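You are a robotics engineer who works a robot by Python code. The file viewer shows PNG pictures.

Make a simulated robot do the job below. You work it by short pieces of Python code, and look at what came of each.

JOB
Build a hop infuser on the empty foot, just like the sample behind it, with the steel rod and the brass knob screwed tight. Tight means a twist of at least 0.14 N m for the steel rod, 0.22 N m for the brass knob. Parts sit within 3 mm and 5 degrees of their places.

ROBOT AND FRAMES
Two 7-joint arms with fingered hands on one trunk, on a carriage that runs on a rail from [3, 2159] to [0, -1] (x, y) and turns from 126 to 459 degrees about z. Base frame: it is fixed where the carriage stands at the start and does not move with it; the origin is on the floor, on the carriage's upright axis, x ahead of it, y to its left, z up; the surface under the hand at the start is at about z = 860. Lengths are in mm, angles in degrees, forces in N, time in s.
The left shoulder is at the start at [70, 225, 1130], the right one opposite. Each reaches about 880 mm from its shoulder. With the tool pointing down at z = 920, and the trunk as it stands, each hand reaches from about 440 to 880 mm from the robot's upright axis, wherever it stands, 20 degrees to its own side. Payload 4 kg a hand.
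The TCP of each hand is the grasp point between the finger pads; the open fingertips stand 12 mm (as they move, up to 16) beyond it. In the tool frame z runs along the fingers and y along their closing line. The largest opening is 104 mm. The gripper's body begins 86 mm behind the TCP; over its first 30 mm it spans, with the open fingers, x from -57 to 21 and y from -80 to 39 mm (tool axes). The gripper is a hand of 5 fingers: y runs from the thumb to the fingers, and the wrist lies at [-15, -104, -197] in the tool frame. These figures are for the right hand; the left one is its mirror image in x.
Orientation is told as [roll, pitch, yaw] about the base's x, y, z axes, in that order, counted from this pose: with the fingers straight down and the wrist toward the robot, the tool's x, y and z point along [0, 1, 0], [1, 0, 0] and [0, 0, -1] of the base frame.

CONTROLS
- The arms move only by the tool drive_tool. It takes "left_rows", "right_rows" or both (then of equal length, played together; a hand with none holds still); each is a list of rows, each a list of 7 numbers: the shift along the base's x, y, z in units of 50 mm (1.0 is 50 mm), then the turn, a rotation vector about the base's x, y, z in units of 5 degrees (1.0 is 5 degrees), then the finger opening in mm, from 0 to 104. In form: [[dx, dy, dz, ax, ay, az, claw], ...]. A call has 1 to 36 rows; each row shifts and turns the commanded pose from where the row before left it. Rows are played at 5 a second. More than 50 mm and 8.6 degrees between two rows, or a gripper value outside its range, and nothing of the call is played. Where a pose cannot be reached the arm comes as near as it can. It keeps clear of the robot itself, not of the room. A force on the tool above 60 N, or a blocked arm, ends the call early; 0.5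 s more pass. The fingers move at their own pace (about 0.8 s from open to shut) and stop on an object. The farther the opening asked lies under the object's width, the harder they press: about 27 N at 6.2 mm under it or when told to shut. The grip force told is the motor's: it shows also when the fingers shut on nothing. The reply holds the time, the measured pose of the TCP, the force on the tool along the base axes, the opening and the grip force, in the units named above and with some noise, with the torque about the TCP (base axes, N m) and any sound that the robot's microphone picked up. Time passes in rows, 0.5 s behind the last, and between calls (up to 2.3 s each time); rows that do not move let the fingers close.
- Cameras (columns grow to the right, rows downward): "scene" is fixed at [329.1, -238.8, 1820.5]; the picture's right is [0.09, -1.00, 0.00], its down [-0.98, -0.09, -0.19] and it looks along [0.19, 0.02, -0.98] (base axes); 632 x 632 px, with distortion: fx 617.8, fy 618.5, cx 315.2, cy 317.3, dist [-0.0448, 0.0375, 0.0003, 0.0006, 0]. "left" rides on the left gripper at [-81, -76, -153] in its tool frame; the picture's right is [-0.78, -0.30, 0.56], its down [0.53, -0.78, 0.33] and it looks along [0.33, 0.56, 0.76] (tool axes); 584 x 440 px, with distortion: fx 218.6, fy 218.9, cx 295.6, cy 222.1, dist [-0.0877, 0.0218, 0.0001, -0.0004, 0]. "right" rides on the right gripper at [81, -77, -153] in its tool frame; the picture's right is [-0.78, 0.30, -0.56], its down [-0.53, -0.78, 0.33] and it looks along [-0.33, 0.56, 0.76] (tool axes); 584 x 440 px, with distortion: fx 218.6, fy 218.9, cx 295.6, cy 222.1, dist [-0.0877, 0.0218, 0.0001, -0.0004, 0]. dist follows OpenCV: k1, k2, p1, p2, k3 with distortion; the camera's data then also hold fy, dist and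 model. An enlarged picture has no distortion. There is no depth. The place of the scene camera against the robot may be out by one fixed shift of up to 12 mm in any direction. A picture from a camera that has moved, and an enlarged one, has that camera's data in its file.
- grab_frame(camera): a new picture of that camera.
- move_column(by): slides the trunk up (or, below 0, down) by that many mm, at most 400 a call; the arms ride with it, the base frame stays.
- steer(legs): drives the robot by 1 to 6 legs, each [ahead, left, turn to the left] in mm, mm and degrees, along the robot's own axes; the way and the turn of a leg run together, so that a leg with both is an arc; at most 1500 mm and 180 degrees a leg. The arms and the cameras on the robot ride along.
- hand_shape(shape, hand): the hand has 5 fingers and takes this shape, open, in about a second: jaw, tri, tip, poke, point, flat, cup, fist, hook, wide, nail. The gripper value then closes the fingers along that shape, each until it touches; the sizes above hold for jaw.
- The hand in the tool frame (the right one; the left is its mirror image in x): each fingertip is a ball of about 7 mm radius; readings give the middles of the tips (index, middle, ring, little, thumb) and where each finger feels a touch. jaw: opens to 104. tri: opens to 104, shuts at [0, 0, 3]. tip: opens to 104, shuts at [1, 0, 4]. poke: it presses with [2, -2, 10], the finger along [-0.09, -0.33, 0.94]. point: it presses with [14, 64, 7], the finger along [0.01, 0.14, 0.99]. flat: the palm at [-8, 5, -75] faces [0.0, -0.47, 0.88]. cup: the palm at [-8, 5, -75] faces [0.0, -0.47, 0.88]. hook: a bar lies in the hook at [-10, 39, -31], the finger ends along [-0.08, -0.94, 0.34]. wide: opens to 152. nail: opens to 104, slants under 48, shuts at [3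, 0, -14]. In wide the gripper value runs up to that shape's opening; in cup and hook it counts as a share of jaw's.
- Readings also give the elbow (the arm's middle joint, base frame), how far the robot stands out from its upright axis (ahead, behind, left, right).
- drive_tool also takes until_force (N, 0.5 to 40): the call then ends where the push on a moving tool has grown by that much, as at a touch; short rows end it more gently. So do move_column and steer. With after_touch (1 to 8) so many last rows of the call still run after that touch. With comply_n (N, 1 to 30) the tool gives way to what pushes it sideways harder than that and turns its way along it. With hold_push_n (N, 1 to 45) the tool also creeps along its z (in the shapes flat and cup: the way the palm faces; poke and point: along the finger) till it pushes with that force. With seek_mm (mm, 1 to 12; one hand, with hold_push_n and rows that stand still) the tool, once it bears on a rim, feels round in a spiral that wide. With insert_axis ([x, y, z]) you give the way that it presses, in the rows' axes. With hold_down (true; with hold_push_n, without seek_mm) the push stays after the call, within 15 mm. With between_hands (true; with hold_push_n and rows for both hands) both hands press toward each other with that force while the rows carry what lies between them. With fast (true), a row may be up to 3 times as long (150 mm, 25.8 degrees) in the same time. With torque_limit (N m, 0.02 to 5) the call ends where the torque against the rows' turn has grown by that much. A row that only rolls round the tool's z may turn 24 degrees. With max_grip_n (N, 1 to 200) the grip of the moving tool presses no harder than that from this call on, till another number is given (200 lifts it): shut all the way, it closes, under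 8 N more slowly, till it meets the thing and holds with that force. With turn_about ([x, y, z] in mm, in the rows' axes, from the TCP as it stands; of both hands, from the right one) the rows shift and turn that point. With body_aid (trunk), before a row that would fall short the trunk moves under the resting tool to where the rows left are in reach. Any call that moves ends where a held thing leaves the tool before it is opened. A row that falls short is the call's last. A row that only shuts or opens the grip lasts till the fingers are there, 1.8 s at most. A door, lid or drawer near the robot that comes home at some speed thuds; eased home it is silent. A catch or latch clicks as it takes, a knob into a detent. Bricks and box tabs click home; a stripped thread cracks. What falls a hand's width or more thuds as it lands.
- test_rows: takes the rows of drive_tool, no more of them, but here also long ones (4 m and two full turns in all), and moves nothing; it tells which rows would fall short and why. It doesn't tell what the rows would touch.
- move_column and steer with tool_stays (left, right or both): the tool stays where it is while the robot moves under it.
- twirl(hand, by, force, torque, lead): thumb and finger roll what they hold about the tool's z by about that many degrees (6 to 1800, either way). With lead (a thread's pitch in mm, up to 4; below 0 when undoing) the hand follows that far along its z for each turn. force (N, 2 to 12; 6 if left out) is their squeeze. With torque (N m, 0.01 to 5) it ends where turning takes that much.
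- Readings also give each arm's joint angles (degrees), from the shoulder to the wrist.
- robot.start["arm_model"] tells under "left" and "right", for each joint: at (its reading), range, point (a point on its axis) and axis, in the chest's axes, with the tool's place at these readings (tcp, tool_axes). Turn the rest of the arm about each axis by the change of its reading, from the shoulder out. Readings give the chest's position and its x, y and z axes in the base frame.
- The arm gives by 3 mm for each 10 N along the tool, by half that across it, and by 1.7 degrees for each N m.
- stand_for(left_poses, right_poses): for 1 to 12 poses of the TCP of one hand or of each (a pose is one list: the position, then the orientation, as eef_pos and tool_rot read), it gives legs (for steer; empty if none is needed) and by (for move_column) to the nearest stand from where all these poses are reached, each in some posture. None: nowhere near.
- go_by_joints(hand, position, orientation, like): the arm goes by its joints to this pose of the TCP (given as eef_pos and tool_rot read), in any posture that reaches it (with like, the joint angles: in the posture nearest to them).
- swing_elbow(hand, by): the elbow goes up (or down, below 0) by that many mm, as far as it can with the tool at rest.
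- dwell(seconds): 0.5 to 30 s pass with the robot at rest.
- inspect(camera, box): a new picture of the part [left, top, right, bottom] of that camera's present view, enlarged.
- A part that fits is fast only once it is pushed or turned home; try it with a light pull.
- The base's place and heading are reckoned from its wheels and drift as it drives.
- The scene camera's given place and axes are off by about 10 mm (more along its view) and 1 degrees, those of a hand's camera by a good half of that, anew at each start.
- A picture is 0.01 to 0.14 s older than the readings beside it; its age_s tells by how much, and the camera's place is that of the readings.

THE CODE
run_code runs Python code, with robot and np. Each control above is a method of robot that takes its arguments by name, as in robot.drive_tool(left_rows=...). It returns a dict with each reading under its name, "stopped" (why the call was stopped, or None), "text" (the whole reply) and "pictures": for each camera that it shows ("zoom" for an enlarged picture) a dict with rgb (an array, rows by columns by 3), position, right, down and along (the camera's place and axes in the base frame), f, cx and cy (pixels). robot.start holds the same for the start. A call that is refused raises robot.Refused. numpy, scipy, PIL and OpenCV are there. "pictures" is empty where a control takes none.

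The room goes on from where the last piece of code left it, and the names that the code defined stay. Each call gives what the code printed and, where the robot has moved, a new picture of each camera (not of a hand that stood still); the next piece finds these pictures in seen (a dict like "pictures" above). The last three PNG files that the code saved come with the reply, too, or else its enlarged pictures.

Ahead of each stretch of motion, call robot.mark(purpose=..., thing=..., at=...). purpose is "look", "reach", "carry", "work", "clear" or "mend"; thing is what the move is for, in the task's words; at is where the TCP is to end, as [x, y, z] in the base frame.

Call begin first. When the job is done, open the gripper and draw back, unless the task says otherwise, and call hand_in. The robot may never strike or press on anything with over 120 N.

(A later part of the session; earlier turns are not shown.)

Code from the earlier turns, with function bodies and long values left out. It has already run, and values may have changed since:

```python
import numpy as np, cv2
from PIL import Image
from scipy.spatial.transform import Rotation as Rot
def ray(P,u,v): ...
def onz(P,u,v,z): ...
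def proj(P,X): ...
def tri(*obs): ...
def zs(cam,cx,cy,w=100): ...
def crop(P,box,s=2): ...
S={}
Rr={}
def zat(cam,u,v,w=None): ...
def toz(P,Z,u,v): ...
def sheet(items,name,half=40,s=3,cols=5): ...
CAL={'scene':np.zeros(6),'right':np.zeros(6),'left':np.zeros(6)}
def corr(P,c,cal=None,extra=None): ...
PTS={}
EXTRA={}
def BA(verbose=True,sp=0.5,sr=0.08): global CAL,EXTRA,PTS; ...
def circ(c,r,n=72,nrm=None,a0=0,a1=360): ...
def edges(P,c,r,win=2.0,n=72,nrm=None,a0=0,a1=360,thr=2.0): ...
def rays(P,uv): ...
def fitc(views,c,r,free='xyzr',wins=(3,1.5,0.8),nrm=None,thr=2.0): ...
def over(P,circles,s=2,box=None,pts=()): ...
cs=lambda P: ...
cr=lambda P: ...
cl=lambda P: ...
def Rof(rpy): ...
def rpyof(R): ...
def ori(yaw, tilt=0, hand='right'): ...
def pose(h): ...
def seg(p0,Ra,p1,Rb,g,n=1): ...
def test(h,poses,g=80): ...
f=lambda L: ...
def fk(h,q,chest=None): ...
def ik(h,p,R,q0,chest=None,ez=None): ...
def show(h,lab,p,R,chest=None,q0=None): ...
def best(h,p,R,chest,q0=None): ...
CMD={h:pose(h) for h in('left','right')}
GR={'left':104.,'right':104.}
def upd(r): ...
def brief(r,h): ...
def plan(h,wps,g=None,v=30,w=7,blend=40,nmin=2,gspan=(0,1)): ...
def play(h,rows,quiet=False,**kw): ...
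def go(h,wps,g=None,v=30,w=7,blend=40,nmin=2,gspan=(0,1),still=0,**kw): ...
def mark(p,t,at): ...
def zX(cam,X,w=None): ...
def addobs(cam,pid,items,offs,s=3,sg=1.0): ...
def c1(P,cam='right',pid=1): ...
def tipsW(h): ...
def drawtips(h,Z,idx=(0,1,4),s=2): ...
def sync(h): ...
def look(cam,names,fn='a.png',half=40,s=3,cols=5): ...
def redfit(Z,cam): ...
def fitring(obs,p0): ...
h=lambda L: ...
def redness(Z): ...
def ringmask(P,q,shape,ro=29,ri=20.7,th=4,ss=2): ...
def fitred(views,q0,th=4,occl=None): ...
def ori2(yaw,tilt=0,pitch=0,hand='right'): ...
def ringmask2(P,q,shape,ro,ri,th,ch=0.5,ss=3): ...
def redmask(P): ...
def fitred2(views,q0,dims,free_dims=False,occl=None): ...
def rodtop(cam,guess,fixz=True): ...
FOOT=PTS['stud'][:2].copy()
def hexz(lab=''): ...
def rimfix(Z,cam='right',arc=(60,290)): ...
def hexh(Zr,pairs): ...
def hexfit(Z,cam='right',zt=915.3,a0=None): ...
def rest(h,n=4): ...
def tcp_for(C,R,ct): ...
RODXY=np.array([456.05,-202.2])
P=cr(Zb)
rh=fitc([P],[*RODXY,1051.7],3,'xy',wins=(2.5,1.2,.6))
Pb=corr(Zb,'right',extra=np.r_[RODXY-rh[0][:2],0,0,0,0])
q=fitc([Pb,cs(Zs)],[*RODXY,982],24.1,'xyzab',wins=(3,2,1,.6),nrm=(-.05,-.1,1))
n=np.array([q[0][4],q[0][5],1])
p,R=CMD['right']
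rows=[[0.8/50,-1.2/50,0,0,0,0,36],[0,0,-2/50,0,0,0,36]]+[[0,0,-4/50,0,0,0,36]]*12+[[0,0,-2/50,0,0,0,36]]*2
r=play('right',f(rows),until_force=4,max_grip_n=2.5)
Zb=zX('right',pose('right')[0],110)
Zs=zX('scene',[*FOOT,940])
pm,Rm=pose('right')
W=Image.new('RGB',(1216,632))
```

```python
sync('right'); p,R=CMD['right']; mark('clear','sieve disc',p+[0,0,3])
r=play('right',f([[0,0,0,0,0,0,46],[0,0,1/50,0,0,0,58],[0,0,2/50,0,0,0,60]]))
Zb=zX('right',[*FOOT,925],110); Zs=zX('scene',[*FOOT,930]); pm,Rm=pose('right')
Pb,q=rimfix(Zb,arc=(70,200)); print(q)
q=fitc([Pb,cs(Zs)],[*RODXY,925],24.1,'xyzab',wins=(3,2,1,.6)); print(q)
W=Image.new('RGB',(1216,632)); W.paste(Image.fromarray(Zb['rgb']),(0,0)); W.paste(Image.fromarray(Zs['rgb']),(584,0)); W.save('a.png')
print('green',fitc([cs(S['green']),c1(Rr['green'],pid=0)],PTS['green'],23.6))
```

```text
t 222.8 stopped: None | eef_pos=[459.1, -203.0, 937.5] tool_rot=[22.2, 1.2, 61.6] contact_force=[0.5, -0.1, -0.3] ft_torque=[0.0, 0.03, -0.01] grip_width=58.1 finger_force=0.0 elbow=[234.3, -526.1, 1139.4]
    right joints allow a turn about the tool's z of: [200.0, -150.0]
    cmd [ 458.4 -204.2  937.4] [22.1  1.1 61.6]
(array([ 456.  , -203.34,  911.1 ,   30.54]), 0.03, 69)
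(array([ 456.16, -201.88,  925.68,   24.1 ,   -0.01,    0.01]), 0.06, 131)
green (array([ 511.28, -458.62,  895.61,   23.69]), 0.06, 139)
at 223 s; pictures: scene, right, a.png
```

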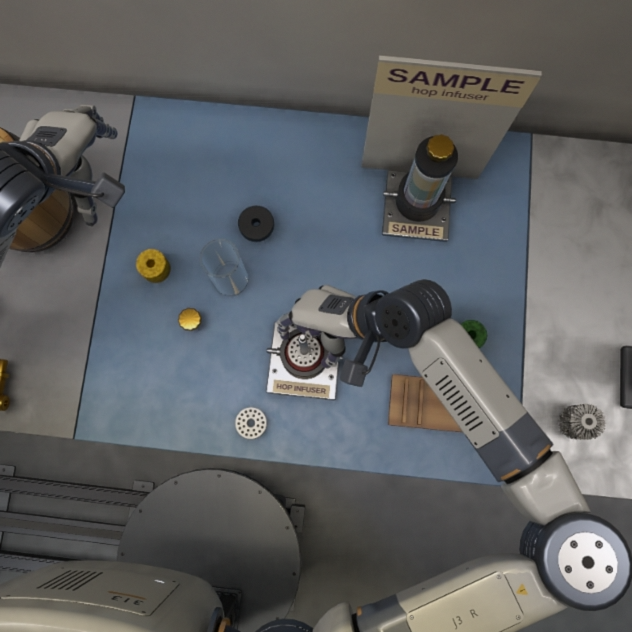

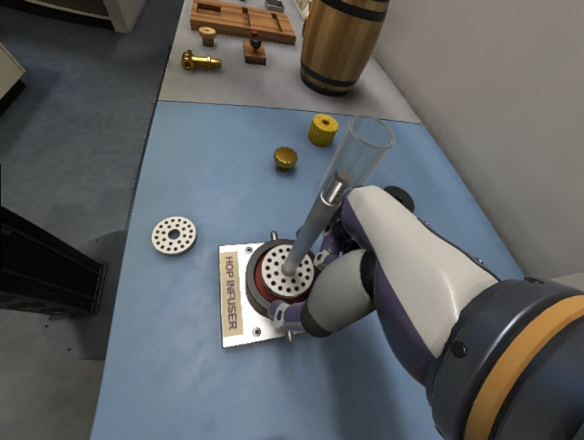

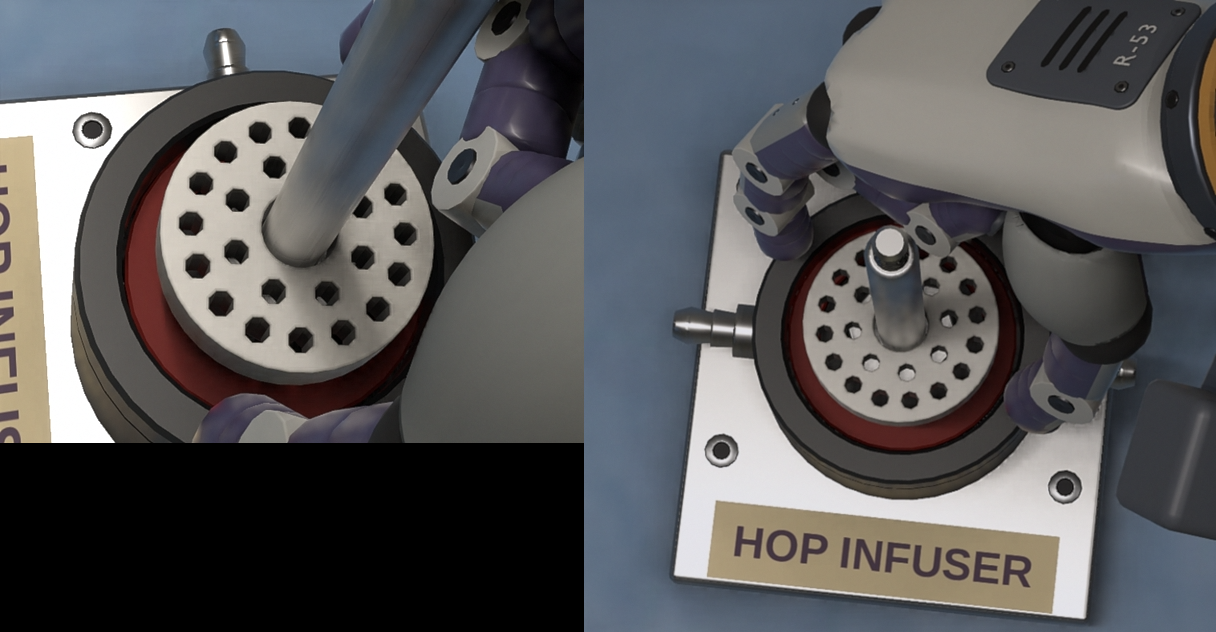

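```python
GP=np.array([511.3,-458.5]); RGp=ori2(38,22,-0.8); TG=tcp_for([*GP,883.0],RGp,[0.3,0,3.7]); print(TG)
p,R=CMD['right']
print(test('right',[(p+[45,-25,12],R),(TG+[0,0,55],RGp),(TG,RGp)],g=66)['text'])
mark('reach','green plug',TG)
r=go('right',[(p+[8,-4,9],R),(p+[52,-32,16],R),(TG+[2,25,62],RGp),(TG+[0,0,30],RGp),(TG,RGp)],g=66,v=28,blend=22,gspan=(0,.3),still=2); print(r['right_fingertips'],r['right_joint angles'])
Zb=zX('right',[*GP,890],96); Zs=zX('scene',[*GP,890]); pm,Rm=pose('right')
q=fitc([cr(Zb)],[*GP,896],6.9,'xy',wins=(2.5,1,.6)); print(q,Rm.T@(q[0][:3]-[0,0,13]-pm))
W=Image.new('RGB',(1168,443)); W.paste(over(cr(Zb),[tuple(q[0])],s=1),(0,0)); W.paste(over(cs(Zs),[],s=1,box=(24,94,608,537),pts=tipsW('right')[[0,4]]),(584,0)); W.save('a.png')
```

```text
[ 512.28807558 -459.8399303   886.31787484]
every row is in reach
right fingertips at the last pose, as now bent (base frame): [[540.0, -436.0, 883.0], [524.0, -483.0, 926.0], [532.0, -499.0, 928.0], [540.0, -511.0, 930.0], [481.0, -483.0, 882.0]]
t 226.1 stopped: None | eef_pos=[511.8, -459.5, 888.1] tool_rot=[22.1, -0.7, 37.7] contact_force=[-0.8, 0.7, 0.6] ft_torque=[0.0, -0.03, 0.01] grip_width=66.1 finger_force=0.0 elbow=[167.8, -551.5, 1119.8]
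    right_mean force: [0.27, -0.06, 0.25]
    right joints allow a turn about the tool's z of: [190.0, -60.0]
    cmd [ 512.3 -459.8  886.3] [22.  -0.8 38. ]
[[-0.3, 39.8, 3.9], [-9.1, -4.5, -47.2], [-25.4, -7.1, -55.2], [-37.1, -8.6, -62.2], [-0.3, -40.9, 2.9]] [89.3, 76.4, -100.5, 72.5, 136.5, -67.3, -47.7]
(array([ 509.77, -458.87,  896.  ,    6.9 ]), 0.03, 72) [-0.30094875 -1.28313732  5.36570484]
at 226 s; pictures: scene, right, a.png
```

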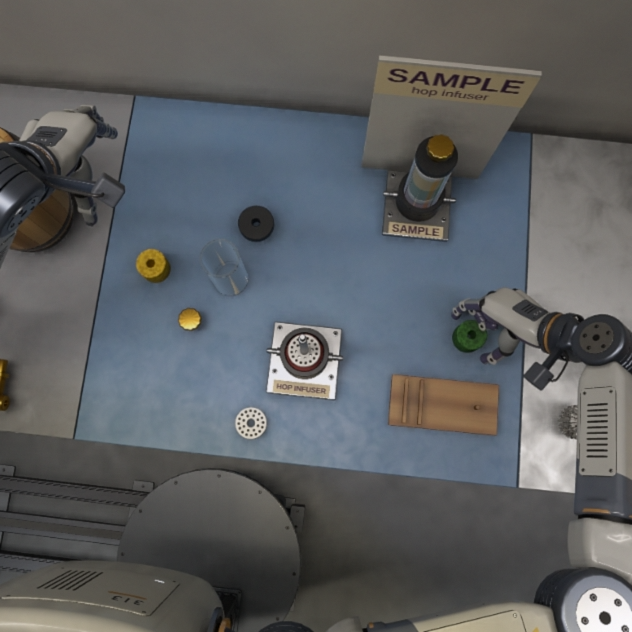

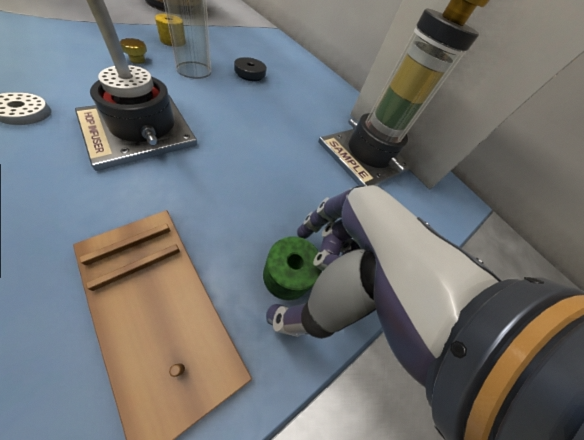

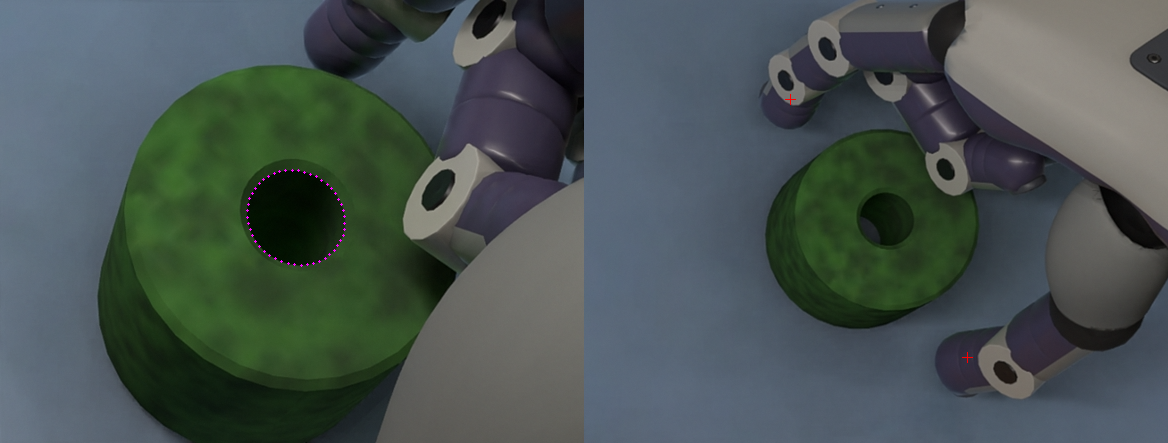

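```python
p,R=CMD['right']; mark('reach','green plug',p)
r=play('right',f([[-0.4/50,-0.3/50,-0.5/50,0,0,0,54],[0,0,0,0,0,0,38],[0,0,0,0,0,0,38],[0,0,0,0,0,0,38]]),max_grip_n=7); print(r['right_fingertips'])
Zb=zX('right',[*GP,890],96); pm,Rm=pose('right')
q=fitc([cr(Zb)],[*GP,895],6.9,'xy',wins=(2.5,1,.6)); ctG=Rm.T@(q[0][:3]+[0,0,1]-pm); print(q,ctG)
if r['right_finger_force']>3 and 38<r['right_grip_width']<48:
    p,R=CMD['right']; R2=ori2(62,22,-0.8); tg=tcp_for([*RODXY,1093.0],R2,ctG); print(tg)
    mark('carry','green plug',tg)
    r=go('right',[(p+[0,3,45],R),((480,-300,1096),ori2(54,22,-.8)),(tg+[2,-10,12],R2),(tg,R2)],v=28,blend=25,still=3); print(r['right_fingertips'])
    Zb=zX('right',[*RODXY,1080],96); Zs=zX('scene',[*FOOT,1085]); pm,Rm=pose('right')
    W=Image.new('RGB',(1600,800)); W.paste(over(cr(Zb),[(*RODXY,1051.7,3)],s=1.8,box=(70,0,514,443)),(0,0)); W.paste(over(cs(Zs),[(*RODXY,1051.7,3)],s=2.5,box=(156,156,476,476)),(800,0)); W.save('a.png')
```

```text
t 228.2 stopped: None | eef_pos=[512.3, -459.6, 885.6] tool_rot=[22.1, -0.7, 37.7] contact_force=[0.6, 0.0, -0.1] ft_torque=[0.01, -0.01, 0.02] grip_width=41.1 finger_force=7.0 elbow=[167.4, -550.7, 1121.7]
    right_mean force: [0.17, -0.25, 0.06]
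    right_touch: [[1.5, 23.0, 3.5], -, -, -, [-1.0, -24.3, 2.8]]
    right joints allow a turn about the tool's z of: [190.0, -60.0]
    cmd [ 511.9 -460.1  885.8] [22.  -0.8 38. ]
[[0.2, 28.6, 3.4], [-9.1, -3.4, -55.2], [-25.1, -6.9, -63.5], [-36.5, -7.5, -68.3], [0.6, -29.6, 3.2]]
(array([ 510.71, -460.15,  895.  ,    6.9 ]), 0.1, 72) [ 4.41745819 -1.46720949 -9.45113535]
[ 457.29736734 -201.03694403 1082.60375185]
t 232.2 stopped: None | eef_pos=[458.9, -198.6, 1081.9] tool_rot=[21.9, -0.8, 61.8] contact_force=[1.1, -0.7, -0.2] ft_torque=[0.0, 0.0, 0.0] grip_width=40.6 finger_force=6.7 elbow=[232.9, -520.0, 1182.6]
    right_mean force: [-0.1, 0.52, -0.65]
    right_touch: [[0.7, 23.0, 4.4], -, -, -, [0.0, -23.7, 2.9]]
    right joints allow a turn about the tool's z of: [190.0, -80.0]
    cmd [ 457.3 -201.  1082.6] [22.  -0.8 62. ]
[[0.3, 26.0, 4.2], [-8.9, -2.9, -58.7], [-25.5, -4.7, -65.9], [-37.0, -5.1, -70.6], [1.3, -29.4, 3.5]]
at 232 s; pictures: scene, right, a.png
```

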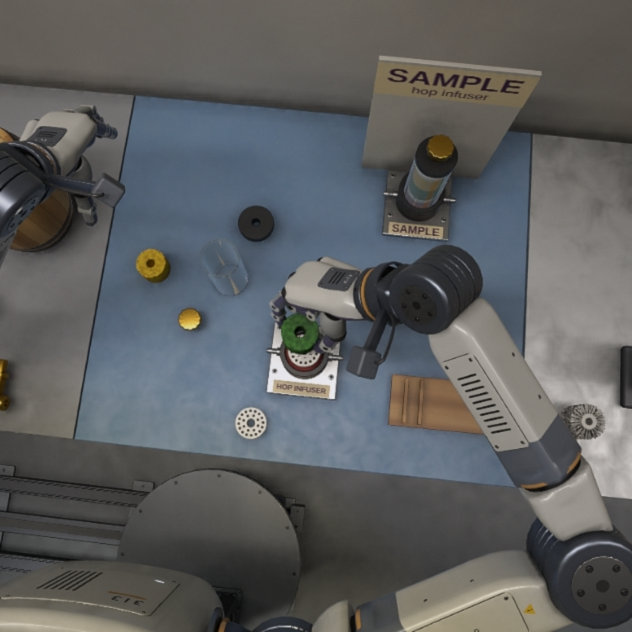

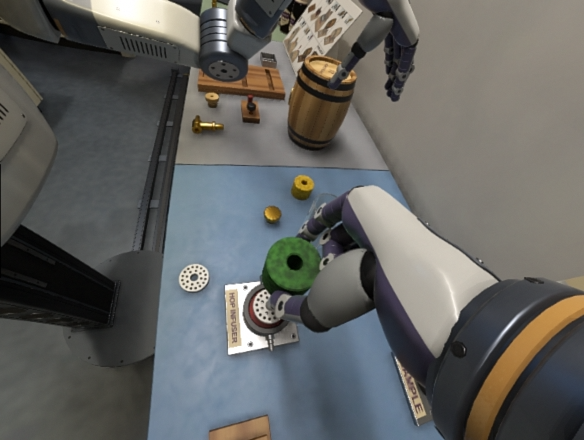

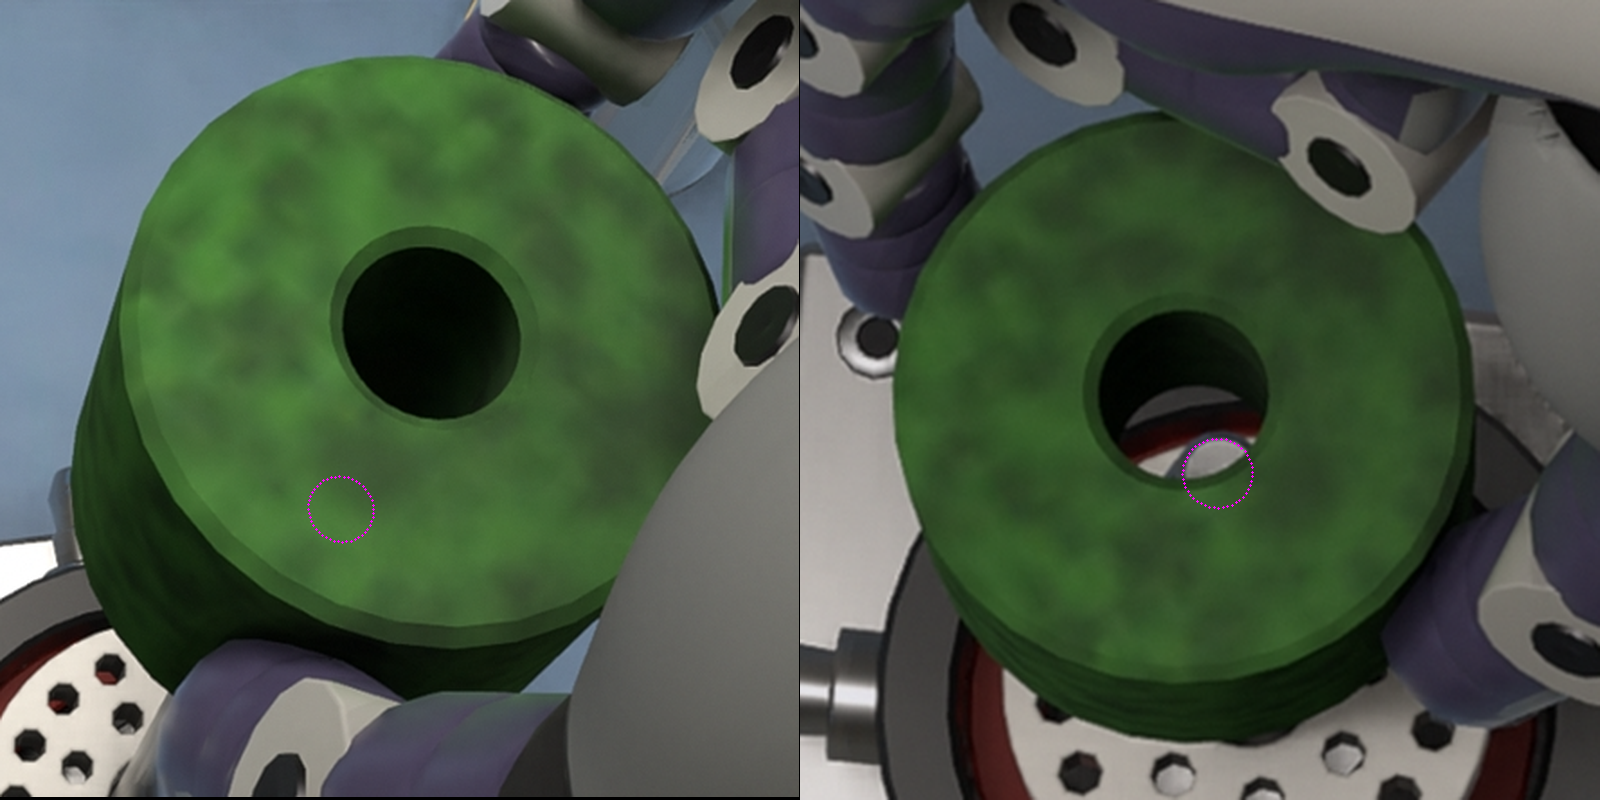

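```python
Ps=cs(Zs)
for z in (1089,1091.3,1093.5):
    a=fitc([Ps],[456,-199.5,z],6.9,'xyr',wins=(2,1,.6),thr=1); b=fitc([(Ps,-60,60)],[456,-199.5,z-34],6.9,'xy',wins=(1.6,.8),thr=1.5); c=fitc([(Ps,130,230)],[456,-199.5,z-34],23.7,'x',wins=(1.6,.8),thr=1.5); print(z,a,b,c)
print(fitc([Ps,cr(Zb)],[456,-199.5,1091.3],6.9,'xyzr',wins=(2,1,.6),thr=1))
```

```text
1089 (array([ 456.29, -200.33, 1089.  ,    6.98]), 0.03, 72) (array([ 455.99, -200.34, 1055.  ,    6.9 ]), 0.04, 68) (array([ 455.87, -199.5 , 1055.  ,   23.7 ]), 0.44, 60)
1091.3 (array([ 455.9 , -200.44, 1091.3 ,    6.96]), 0.03, 72) (array([ 455.6 , -200.46, 1057.3 ,    6.9 ]), 0.04, 69) (array([ 455.57, -199.5 , 1057.3 ,   23.7 ]), 0.45, 58)
1093.5 (array([ 455.52, -200.54, 1093.5 ,    6.94]), 0.03, 72) (array([ 455.24, -200.58, 1059.5 ,    6.9 ]), 0.03, 68) (array([ 455.23, -199.5 , 1059.5 ,   23.7 ]), 0.45, 60)
(array([ 455.97, -200.41, 1090.67,    7.01]), 0.04, 143)
at 232 s; pictures: none, as the robot has not moved
```

```python
p,R=CMD['right']; mark('carry','green plug',p+[0.3,-1.9,-130.5]); g=38
rows=[[0.3/50,-1.9/50,-1/50,0,0,0,g]]+[[0,0,-4/50,0,0,0,g]]*6+[[0,0,-5/50,0,0,0,g]]*20+[[0,0,-2/50,0,0,0,g]]*6
r=play('right',f(rows),until_force=5); print(r['right_fingertips'])
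Zb=zX('right',pose('right')[0],110); Zs=zX('scene',[*FOOT,960]); pm,Rm=pose('right')
W=Image.new('RGB',(1216,632)); W.paste(Image.fromarray(Zb['rgb']),(0,0)); W.paste(Image.fromarray(Zs['rgb']),(584,0)); W.save('a.png')
```

```text
t 239.5 stopped: stopped in row 33 (right hand): the force on the tool changed by as much as was asked; the commanded pose now lies on the row's line, as far along as the tool got | eef_pos=[456.1, -203.0, 950.3] tool_rot=[22.0, -0.7, 61.6] contact_force=[0.4, 0.3, 2.0] ft_torque=[-0.05, 0.03, -0.05] grip_width=42.4 finger_force=7.2 elbow=[226.0, -527.8, 1136.3]
    right_touch: [[1.6, 21.7, 4.0], -, -, -, [-0.8, -24.1, 2.7]]
    right joints allow a turn about the tool's z of: [210.0, -140.0]
    stopped in row 33 (right hand): the force on the tool changed by as much as was asked; the commanded pose now lies on the row's line, as far along as the tool got
    cmd [ 456.1 -203.   950.3] [22.  -0.7 61.6]
[[0.3, 26.0, 4.2], [-8.9, -2.9, -58.7], [-25.5, -4.7, -65.9], [-37.0, -5.1, -70.6], [-0.2, -30.0, 3.3]]
at 240 s; pictures: scene, right, a.png
```

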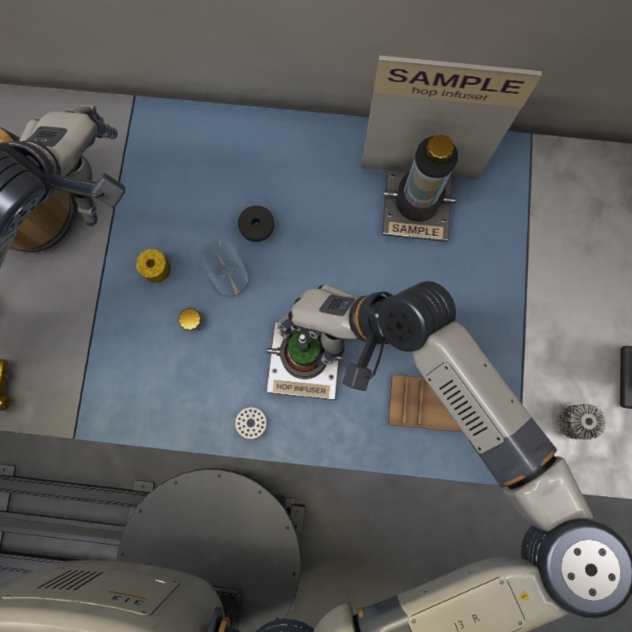

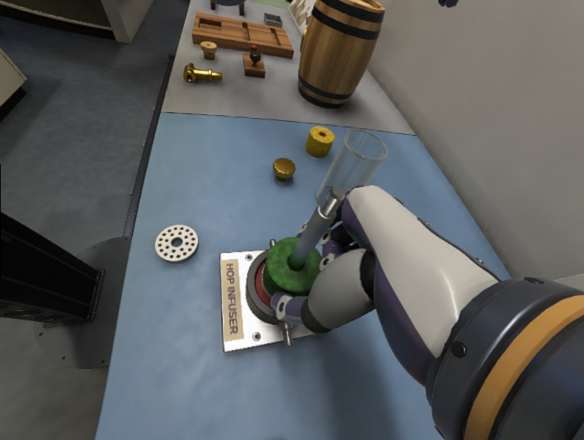

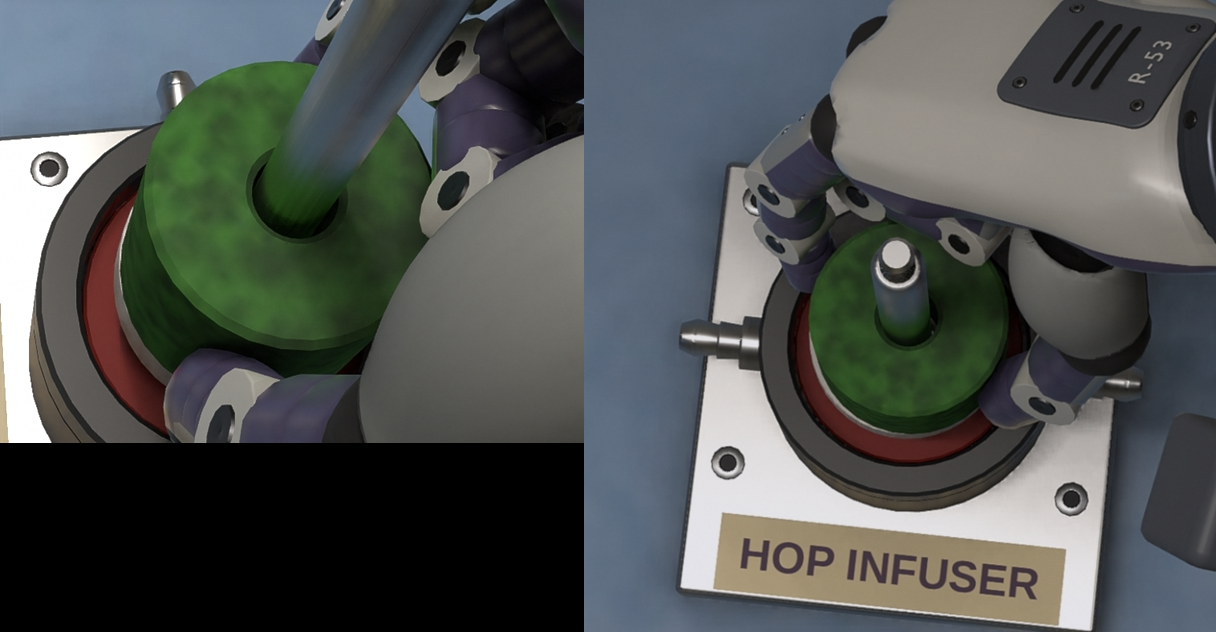

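```python
print('green',fitc([cs(Zs)],[*RODXY,960.7],23.7,'xy',wins=(2,1,.6),thr=1), fitc([cs(Zs)],[*RODXY,960.7],6.95,'xy',wins=(1.5,.6),thr=1))
YP=PTS['yellow'][:2].copy(); print(YP)
RY=ori2(-42,0,-0.8,'left'); TY=tcp_for([*YP,884.0],RY,[0,0.5,3.7])
p,R=CMD['right']; PARK=np.array([525,-410,1040.])
mark('clear','green plug',PARK)
r=play('right',f([[0,0.7/50,0.3/50,0,0,0,38],[0,0,0,0,0,0,52],[0,0,2/50,0,0,0,64]]),quiet=True); print(r['stopped'])
r=upd(robot.hand_shape(shape='tri',hand='left')); GR['left']=104.; sync('left')
p,R=CMD['right']
rr=plan('right',[(p+[6,-3,26],R),(p+[58,-34,46],R),(PARK,R)],g=64,v=28,blend=18)
rl=plan('left',[(TY+[8,3,110],ori2(-30,0,0,'left')),(TY+[0,0,38],RY)],g=68,v=24,blend=25)
def both(rl,rr,still=2,**kw):
    n=max(len(rl),len(rr))+still
    rl=rl+[[0.]*6+[rl[-1][6]]]*(n-len(rl)); rr=rr+[[0.]*6+[rr[-1][6]]]*(n-len(rr))
    r=upd(robot.drive_tool(left_rows=f(rl),right_rows=f(rr),**kw))
    for h,rows in(('left',rl),('right',rr)):
        p,R=CMD[h]
        for x in rows: p=p+50*np.array(x[:3]); R=Rot.from_rotvec(np.radians(5*np.array(x[3:6]))).as_matrix()@R
        CMD[h]=(p,R); GR[h]=rows[-1][6]
        if r['stopped']: sync(h)
        brief(r,h); print('   cmd',CMD[h][0].round(1))
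    return r
print(robot.test_rows(left_rows=f(rl))['text'])
mark('reach','yellow plug',TY+[0,0,38])
r=both(rl,rr); print(r['left_fingertips'],r['left_joint angles'])
```

```text
green (array([ 455.81, -203.05,  960.7 ,   23.7 ]), 0.07, 62) (array([ 456.06, -201.64,  960.7 ,    6.95]), 0.21, 54)
[575.19839531  58.20826467]
None
every row is in reach
left fingertips at the last pose, as now bent (base frame): [[613.0, 15.0, 924.0], [625.0, 27.0, 923.0], [586.0, 84.0, 977.0], [592.0, 93.0, 981.0], [532.0, 99.0, 923.0]]
t 245.0 stopped: None | eef_pos=[576.1, 59.6, 927.5] tool_rot=[0.0, -0.9, -42.0] contact_force=[0.5, 0.1, 0.4] ft_torque=[0.0, 0.01, 0.02] grip_width=69.4 finger_force=0.1 elbow=[337.8, 362.2, 960.6]
    left_mean force: [0.03, 0.58, 0.07]
    left joints allow a turn about the tool's z of: [170.0, -160.0]
   cmd [574.8  58.6 925.7]
t 245.0 stopped: None | eef_pos=[525.7, -409.1, 1038.6] tool_rot=[21.9, -0.7, 61.6] contact_force=[-0.2, -0.5, 0.0] ft_torque=[-0.01, 0.01, -0.01] grip_width=63.5 finger_force=0.0 elbow=[237.0, -518.3, 1157.5]
    right_mean force: [-0.15, -0.18, 0.16]
    right joints allow a turn about the tool's z of: [180.0, -30.0]
   cmd [ 525. -410. 1040.]
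[[-8.2, 42.1, 3.3], [8.8, 40.7, 3.6], [25.1, -6.5, -55.3], [35.5, -8.0, -62.9], [-0.4, -42.6, 2.8]] [56.6, 26.4, -44.3, 102.7, 54.2, -84.7, 12.2]
at 245 s; pictures: scene, right, left
```

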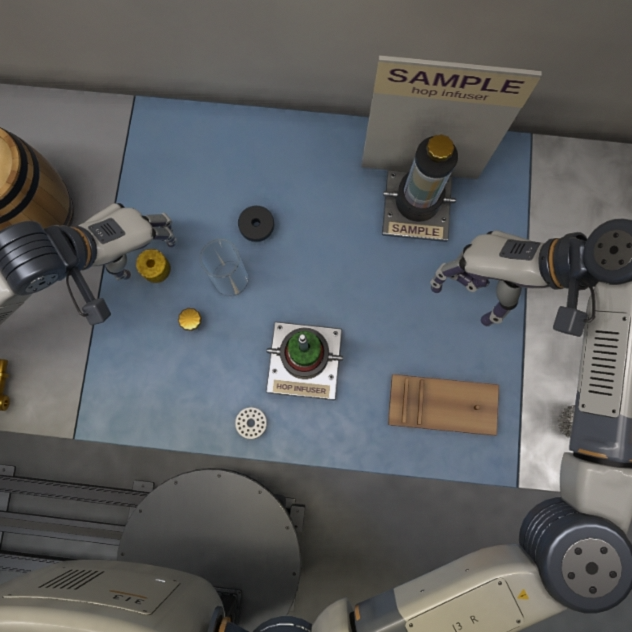

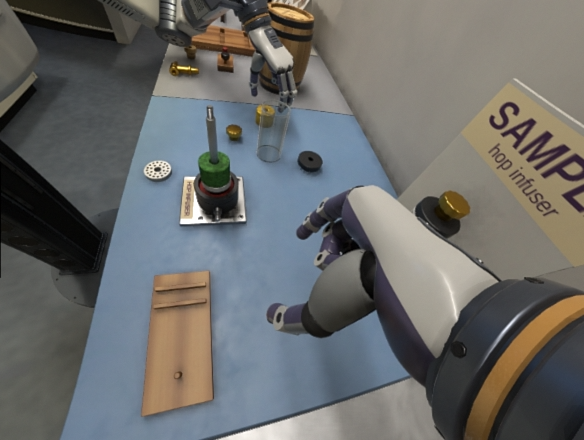

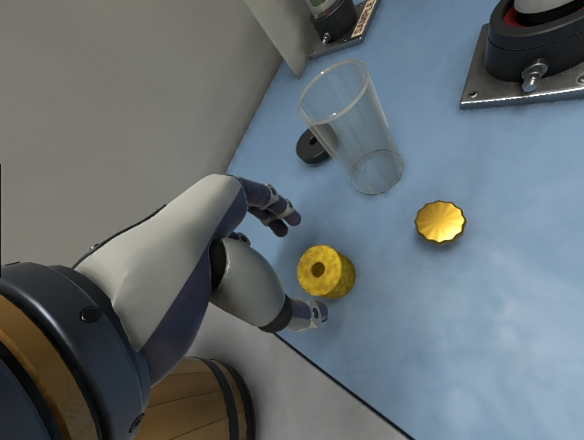

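```python
mark('reach','yellow plug',pose('left')[0])
r=upd(robot.swing_elbow(hand='left',by=170)); brief(r,'left'); print(r['left_joint angles'])
itL=look('left',['yellow','knob','lid','scFL','scNL','smNL','smFL','matFL'],half=60,s=2,cols=4)
itR=look('right',['scNR','scFR','scNL','scFL','knob','lid','peg'],fn='b.png',half=40,s=3,cols=4)
```

```text
t 246.8 stopped: None | eef_pos=[576.5, 59.8, 927.6] tool_rot=[0.0, -0.9, -42.0] contact_force=[0.8, -0.3, 0.4] ft_torque=[0.02, 0.01, 0.03] grip_width=69.4 finger_force=0.0 elbow=[347.7, 419.9, 1132.4]
[91.0, 38.7, -92.0, 102.7, 73.8, -53.8, 27.7]
at 247 s; pictures: scene, a.png, b.png
```

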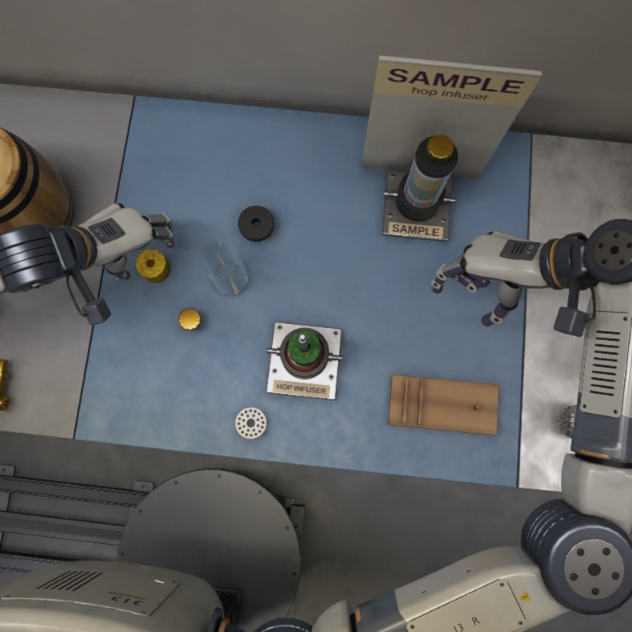

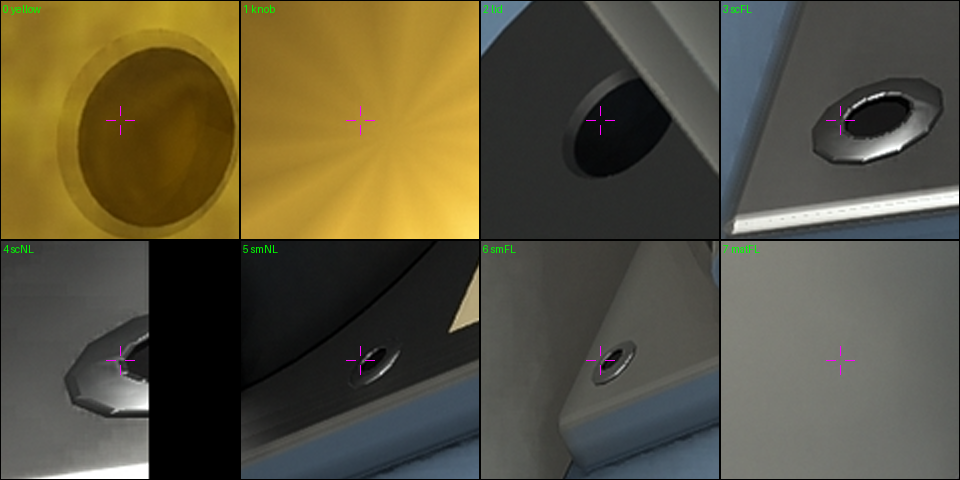

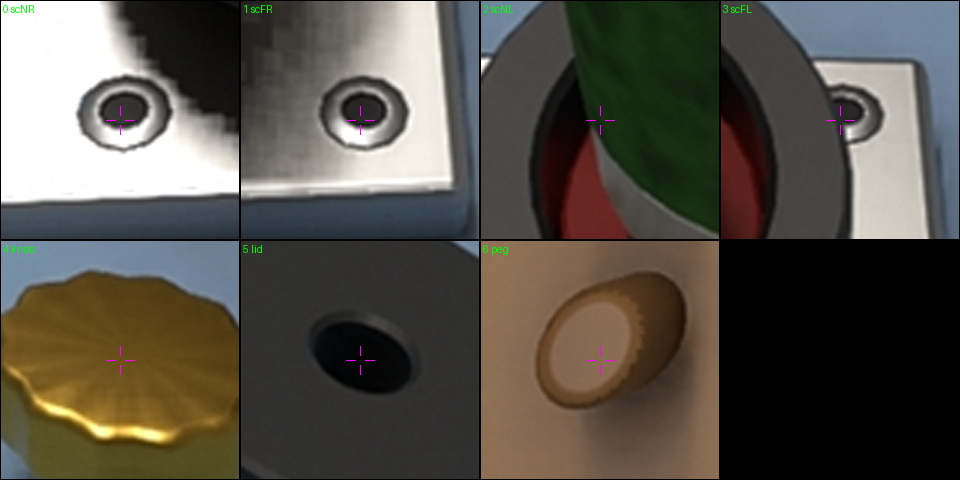

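```python
addobs('left',1,itL,[(31,14,1.5),(23,23,3),(20,4,2.5),(37,-3),None,(14,-1),(14,0),None],s=2)
addobs('right',6,itR,[(4,-10),(4,-10),None,(2,-8,1.5),(3,-10,3),(4,-7),(-10,-11)],s=3)
BA(verbose=False,sp=0.8,sr=0.12)
for c in CAL: print(c,CAL[c].round(2))
print({k:v.round(2).tolist() for k,v in EXTRA.items()})
for n in ['stud','yellow','knob','lid']: print(n,PTS[n].round(1))
Zy=zX('left',PTS['yellow']); Zgl=zX('left',[571,-67,975],110); ZglR=zX('right',[571,-67,940]); ZglS=zX('scene',[571,-67,930]); ZkL=zX('left',PTS['knob']); ZkR=zX('right',PTS['knob'])
print('yellow',fitc([c1(Zy,'left',1),cs(S['yellow'])],PTS['yellow'],23.7,wins=(2,1,.6)))
gl=fitc([c1(Zgl,'left',1),c1(ZglR,'right',6),cs(ZglS)],[571,-67,979],28.8,wins=(2.5,1.2,.6),thr=.8); print('glass',gl)
W=Image.new('RGB',(1752,886)); cc=[(*gl[0][:3],gl[0][3]),(*gl[0][:2],860,gl[0][3])]
W.paste(over(c1(Zgl,'left',1),cc,s=1),(0,0)); W.paste(over(c1(ZglR,'right',6),cc,s=1),(584,0)); W.paste(over(cs(ZglS),cc,s=1,box=(24,94,608,537)),(1168,0))
W.paste(Image.fromarray(ZkL['rgb']),(0,443)); W.paste(Image.fromarray(ZkR['rgb']),(584,443)); W.paste(Image.fromarray(zX('right',[*FOOT,980],120)['rgb']),(1168,443)); W.save('a.png')
```

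```text
scene [ -2.76  -4.53 -25.74  -0.09  -0.42  -0.67]
right [ 1.95 -3.91 -2.43  0.17  0.08  0.44]
left [-1.6   0.16  3.14  0.1  -0.34  0.18]
{('left', 0): [-0.25, -0.17, -0.25, -0.02, 0.03, -0.02], ('left', 1): [0.38, -0.02, 0.24, 0.01, -0.06, 0.02], ('right', 0): [-0.07, 0.03, 0.37, 0.04, -0.05, -0.02], ('right', 1): [-0.1, 0.02, 0.2, 0.05, -0.0, 0.01], ('right', 2): [0.26, -0.04, 0.34, 0.01, 0.01, 0.01], ('right', 3): [-0.53, 0.27, -0.42, 0.01, 0.03, -0.02], ('right', 4): [0.31, 0.06, 0.28, -0.06, -0.04, 0.01], ('right', 5): [-0.01, -0.02, -0.17, -0.02, 0.01, 0.01], ('right', 6): [-0.03, -0.16, -0.57, -0.06, 0.01, 0.03]}
stud [ 456.1 -201.5  911.5]
yellow [574.8  59.3 897.5]
knob [492.9 -12.9 886.4]
lid [666.2 -97.4 879.6]
yellow (array([574.85,  59.4 , 896.85,  23.8 ]), 0.07, 144)
glass (array([571.39, -66.16, 979.02,  29.17]), 0.15, 194)
at 247 s; pictures: a.png
```

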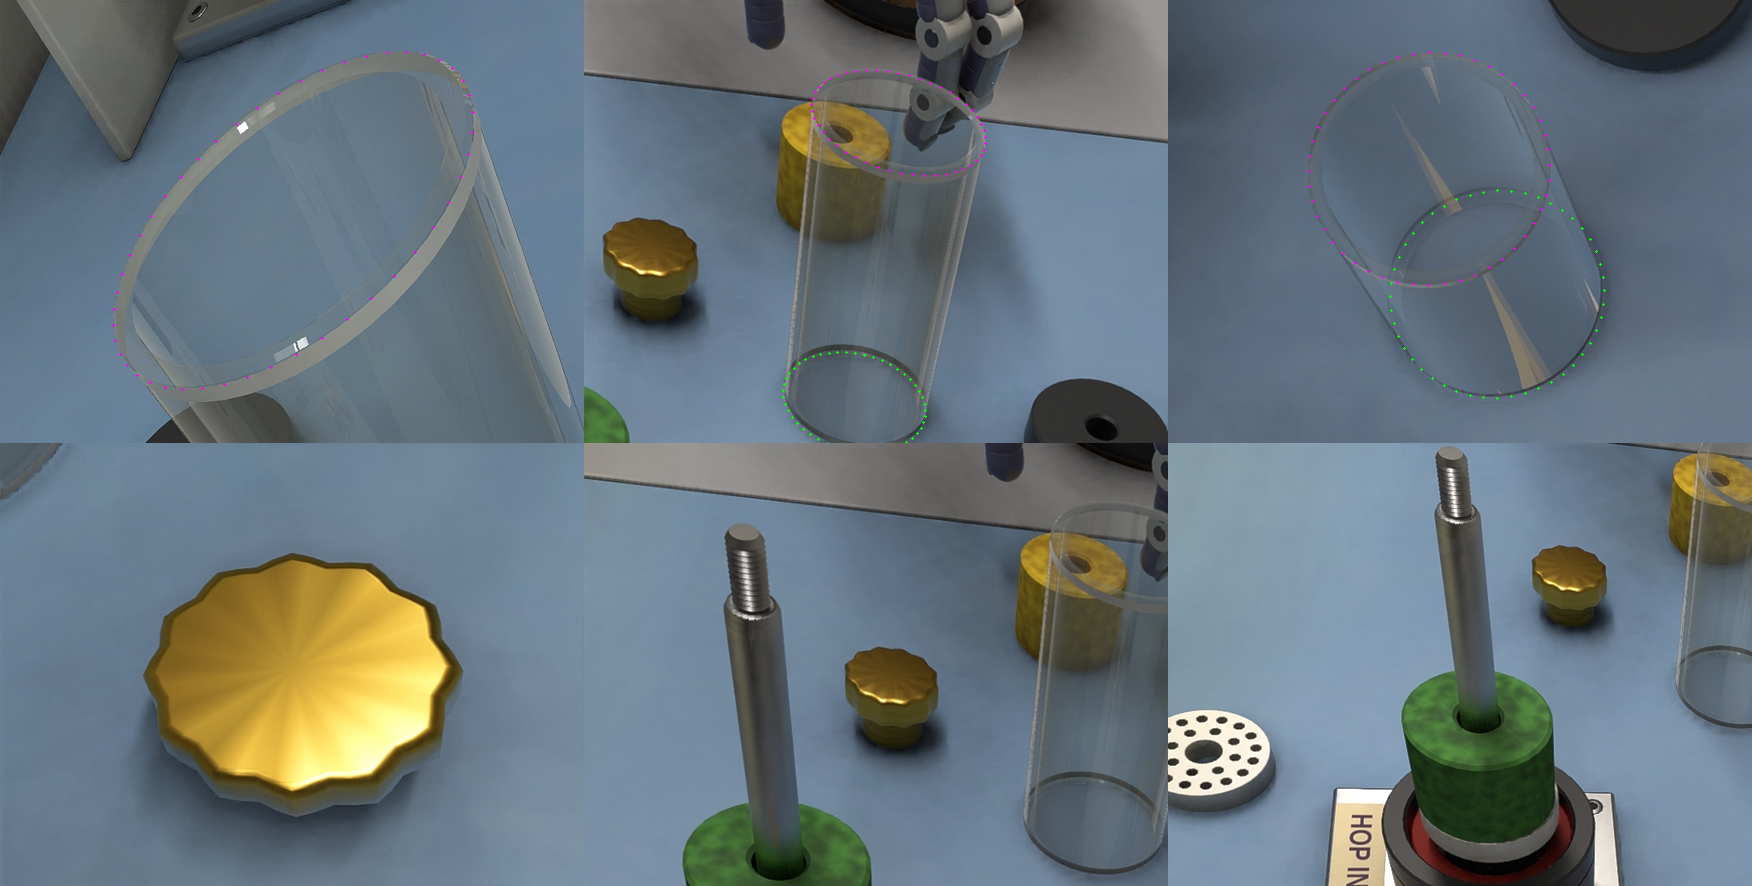

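```python
FOOT=PTS['stud'][:2].copy(); YP=np.array([574.85,59.4])
CMD['left']=(np.array([576.7,59.8,927.8]),pose('left')[1]); TY=tcp_for([*YP,885.0],RY,[0,0.5,3.5])
mark('reach','yellow plug',TY)
r=go('left',[(TY+[0,0,16],RY),(TY,RY)],g=62,v=12,blend=8,still=1)
r=play('left',f([[0,0,0,0,0,0,52],[0,0,0,0,0,0,36],[0,0,0,0,0,0,36],[0,0,0,0,0,0,36]]),max_grip_n=8); print(r['left_fingertips'])
Zy=zX('left',[*YP,890]); pm,Rm=pose('left')
q=fitc([cl(Zy)],[*YP,896.3],6.95,'xy',wins=(2.5,1,.6)); ctY=Rm.T@(q[0][:3]+[0,0,1]-pm); print(q,ctY)
over(cl(Zy),[tuple(q[0])],s=1.5,pts=tipsW('left')[[0,1,4]]).save('a.png')
```

```text
t 248.6 stopped: None | eef_pos=[573.2, 60.7, 886.3] tool_rot=[0.0, -0.9, -42.0] contact_force=[0.7, -1.3, -0.4] ft_torque=[-0.01, 0.02, 0.01] grip_width=63.5 finger_force=0.1 elbow=[349.1, 422.5, 1113.8]
    left joints allow a turn about the tool's z of: [170.0, -160.0]
    cmd [574.4  59.8 888.5] [  0.   -0.8 -42. ]
t 250.9 stopped: None | eef_pos=[573.2, 60.7, 886.4] tool_rot=[0.0, -0.9, -42.0] contact_force=[0.7, 0.0, 0.3] ft_torque=[-0.05, -0.04, -0.01] grip_width=37.9 finger_force=7.6 elbow=[349.1, 422.5, 1113.8]
    left_mean force: [-0.1, 0.24, 0.0]
    left_touch: [[-7.8, 22.1, 4.3], [6.8, 21.7, 4.2], -, -, [-1.1, -24.6, 3.2]]
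    left joints allow a turn about the tool's z of: [170.0, -160.0]
    cmd [574.4  59.8 888.5] [  0.   -0.8 -42. ]
[[-9.4, 26.3, 4.6], [8.5, 25.5, 4.6], [25.4, -7.1, -62.7], [36.1, -8.6, -68.0], [0.0, -28.5, 3.3]]
(array([572.91,  59.7 , 896.3 ,   6.95]), 0.17, 52) [ -0.9371927    0.6247724  -10.89153016]
at 251 s; pictures: scene, left, a.png
```

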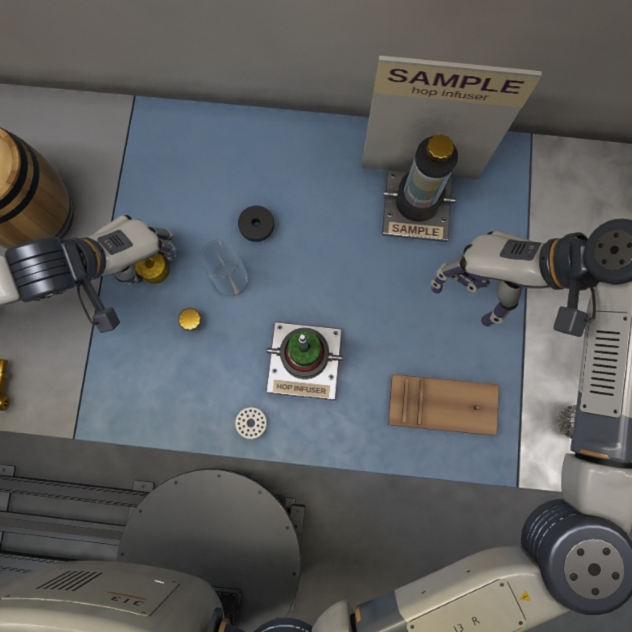

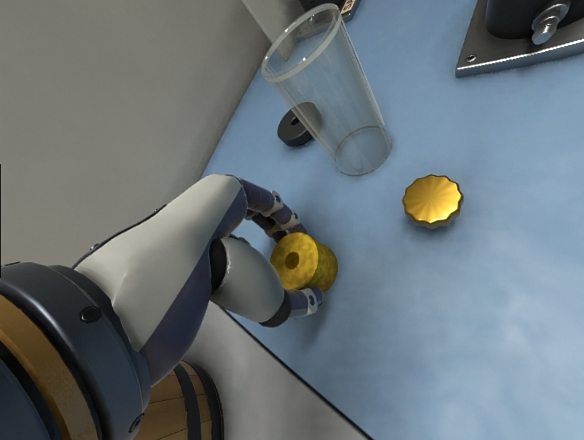

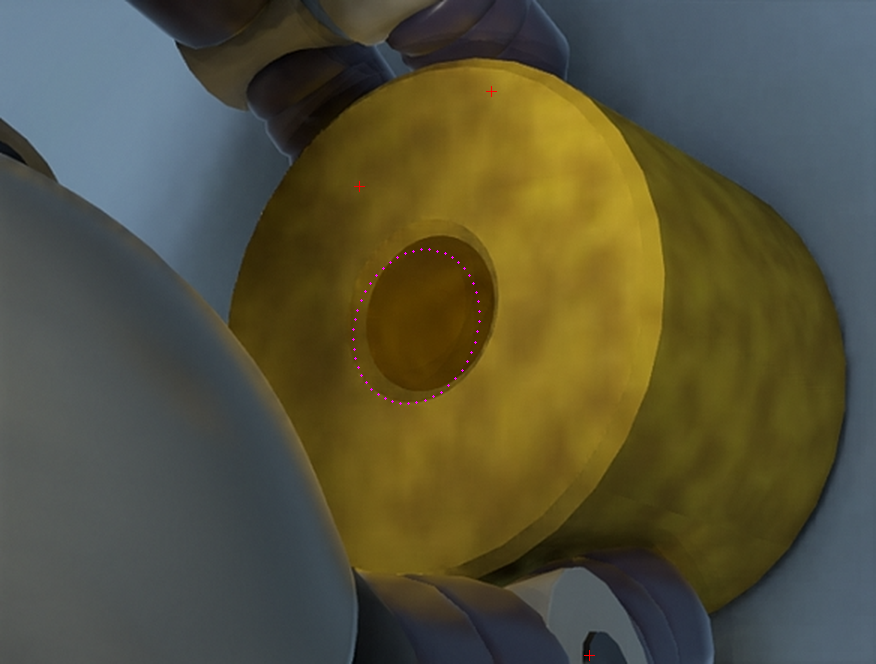

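```python
RODXY=FOOT+[0,-0.2]
sync('left'); p,R=CMD['left']; RL=ori2(-66,0,-0.8,'left'); ctY=np.array([-0.3,-0.3,-10.3]); tg=tcp_for([*RODXY,1093.0],RL,ctY); print(tg)
rows=plan('left',[(p+[-6,0,110],ori2(-46,0,-.8,'left')),((500,-90,1096),ori2(-58,0,-.8,'left')),(tg+[3,9,11],RL),(tg,RL)],v=28,blend=25)
print(robot.test_rows(left_rows=f(rows))['text'])
mark('carry','yellow plug',tg)
r=play('left',f(rows+[[0]*6+[36]]*3)); print(r['left_fingertips'],r['left_joint angles'])
ZL=zX('left',[*RODXY,1078],100); ZR=zX('right',[*RODXY,1060]); Zs=zX('scene',[*FOOT,1075]); pm,Rm=pose('left')
cc=[(*RODXY,1052,3),(*RODXY,1093,23),(*RODXY,1058,23.8)]
W=Image.new('RGB',(1752,664)); W.paste(over(cl(ZL),cc,s=1.5,box=(97,0,487,443)),(0,0)); W.paste(over(c1(ZR,'right',6),cc,s=1.5,box=(97,0,487,443)),(584,0)); W.paste(over(cs(Zs),cc,s=1.5,box=(121,94,511,537)),(1168,0)); W.save('a.png')
```

```text
[ 456.55215127 -201.94354421 1082.70519266]
every row is in reach
left fingertips at the last pose, as now bent (base frame): [[459.0, -230.0, 1080.0], [475.0, -223.0, 1080.0], [476.0, -186.0, 1146.0], [486.0, -180.0, 1151.0], [445.0, -176.0, 1080.0]]
t 255.2 stopped: None | eef_pos=[457.6, -203.2, 1085.0] tool_rot=[-0.1, -0.5, -65.8] contact_force=[0.1, 1.0, -0.4] ft_torque=[0.0, 0.02, -0.01] grip_width=37.5 finger_force=8.0 elbow=[395.7, 212.5, 1223.9]
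    left_mean force: [-0.25, -0.16, -0.57]
    left_touch: [[-8.1, 21.9, 4.2], [6.4, 21.8, 4.0], -, -, [-1.0, -25.1, 2.9]]
    left joints allow a turn about the tool's z of: [80.0, -80.0]
    cmd [ 456.6 -201.9 1082.7] [  0.   -0.8 -66. ]
[[-9.4, 26.3, 4.6], [8.5, 25.5, 4.6], [25.2, -5.7, -64.5], [36.8, -6.3, -69.7], [0.0, -28.5, 3.3]] [106.6, 1.5, -82.1, 86.7, 91.9, -64.2, 24.1]
at 255 s; pictures: scene, left, a.png
```

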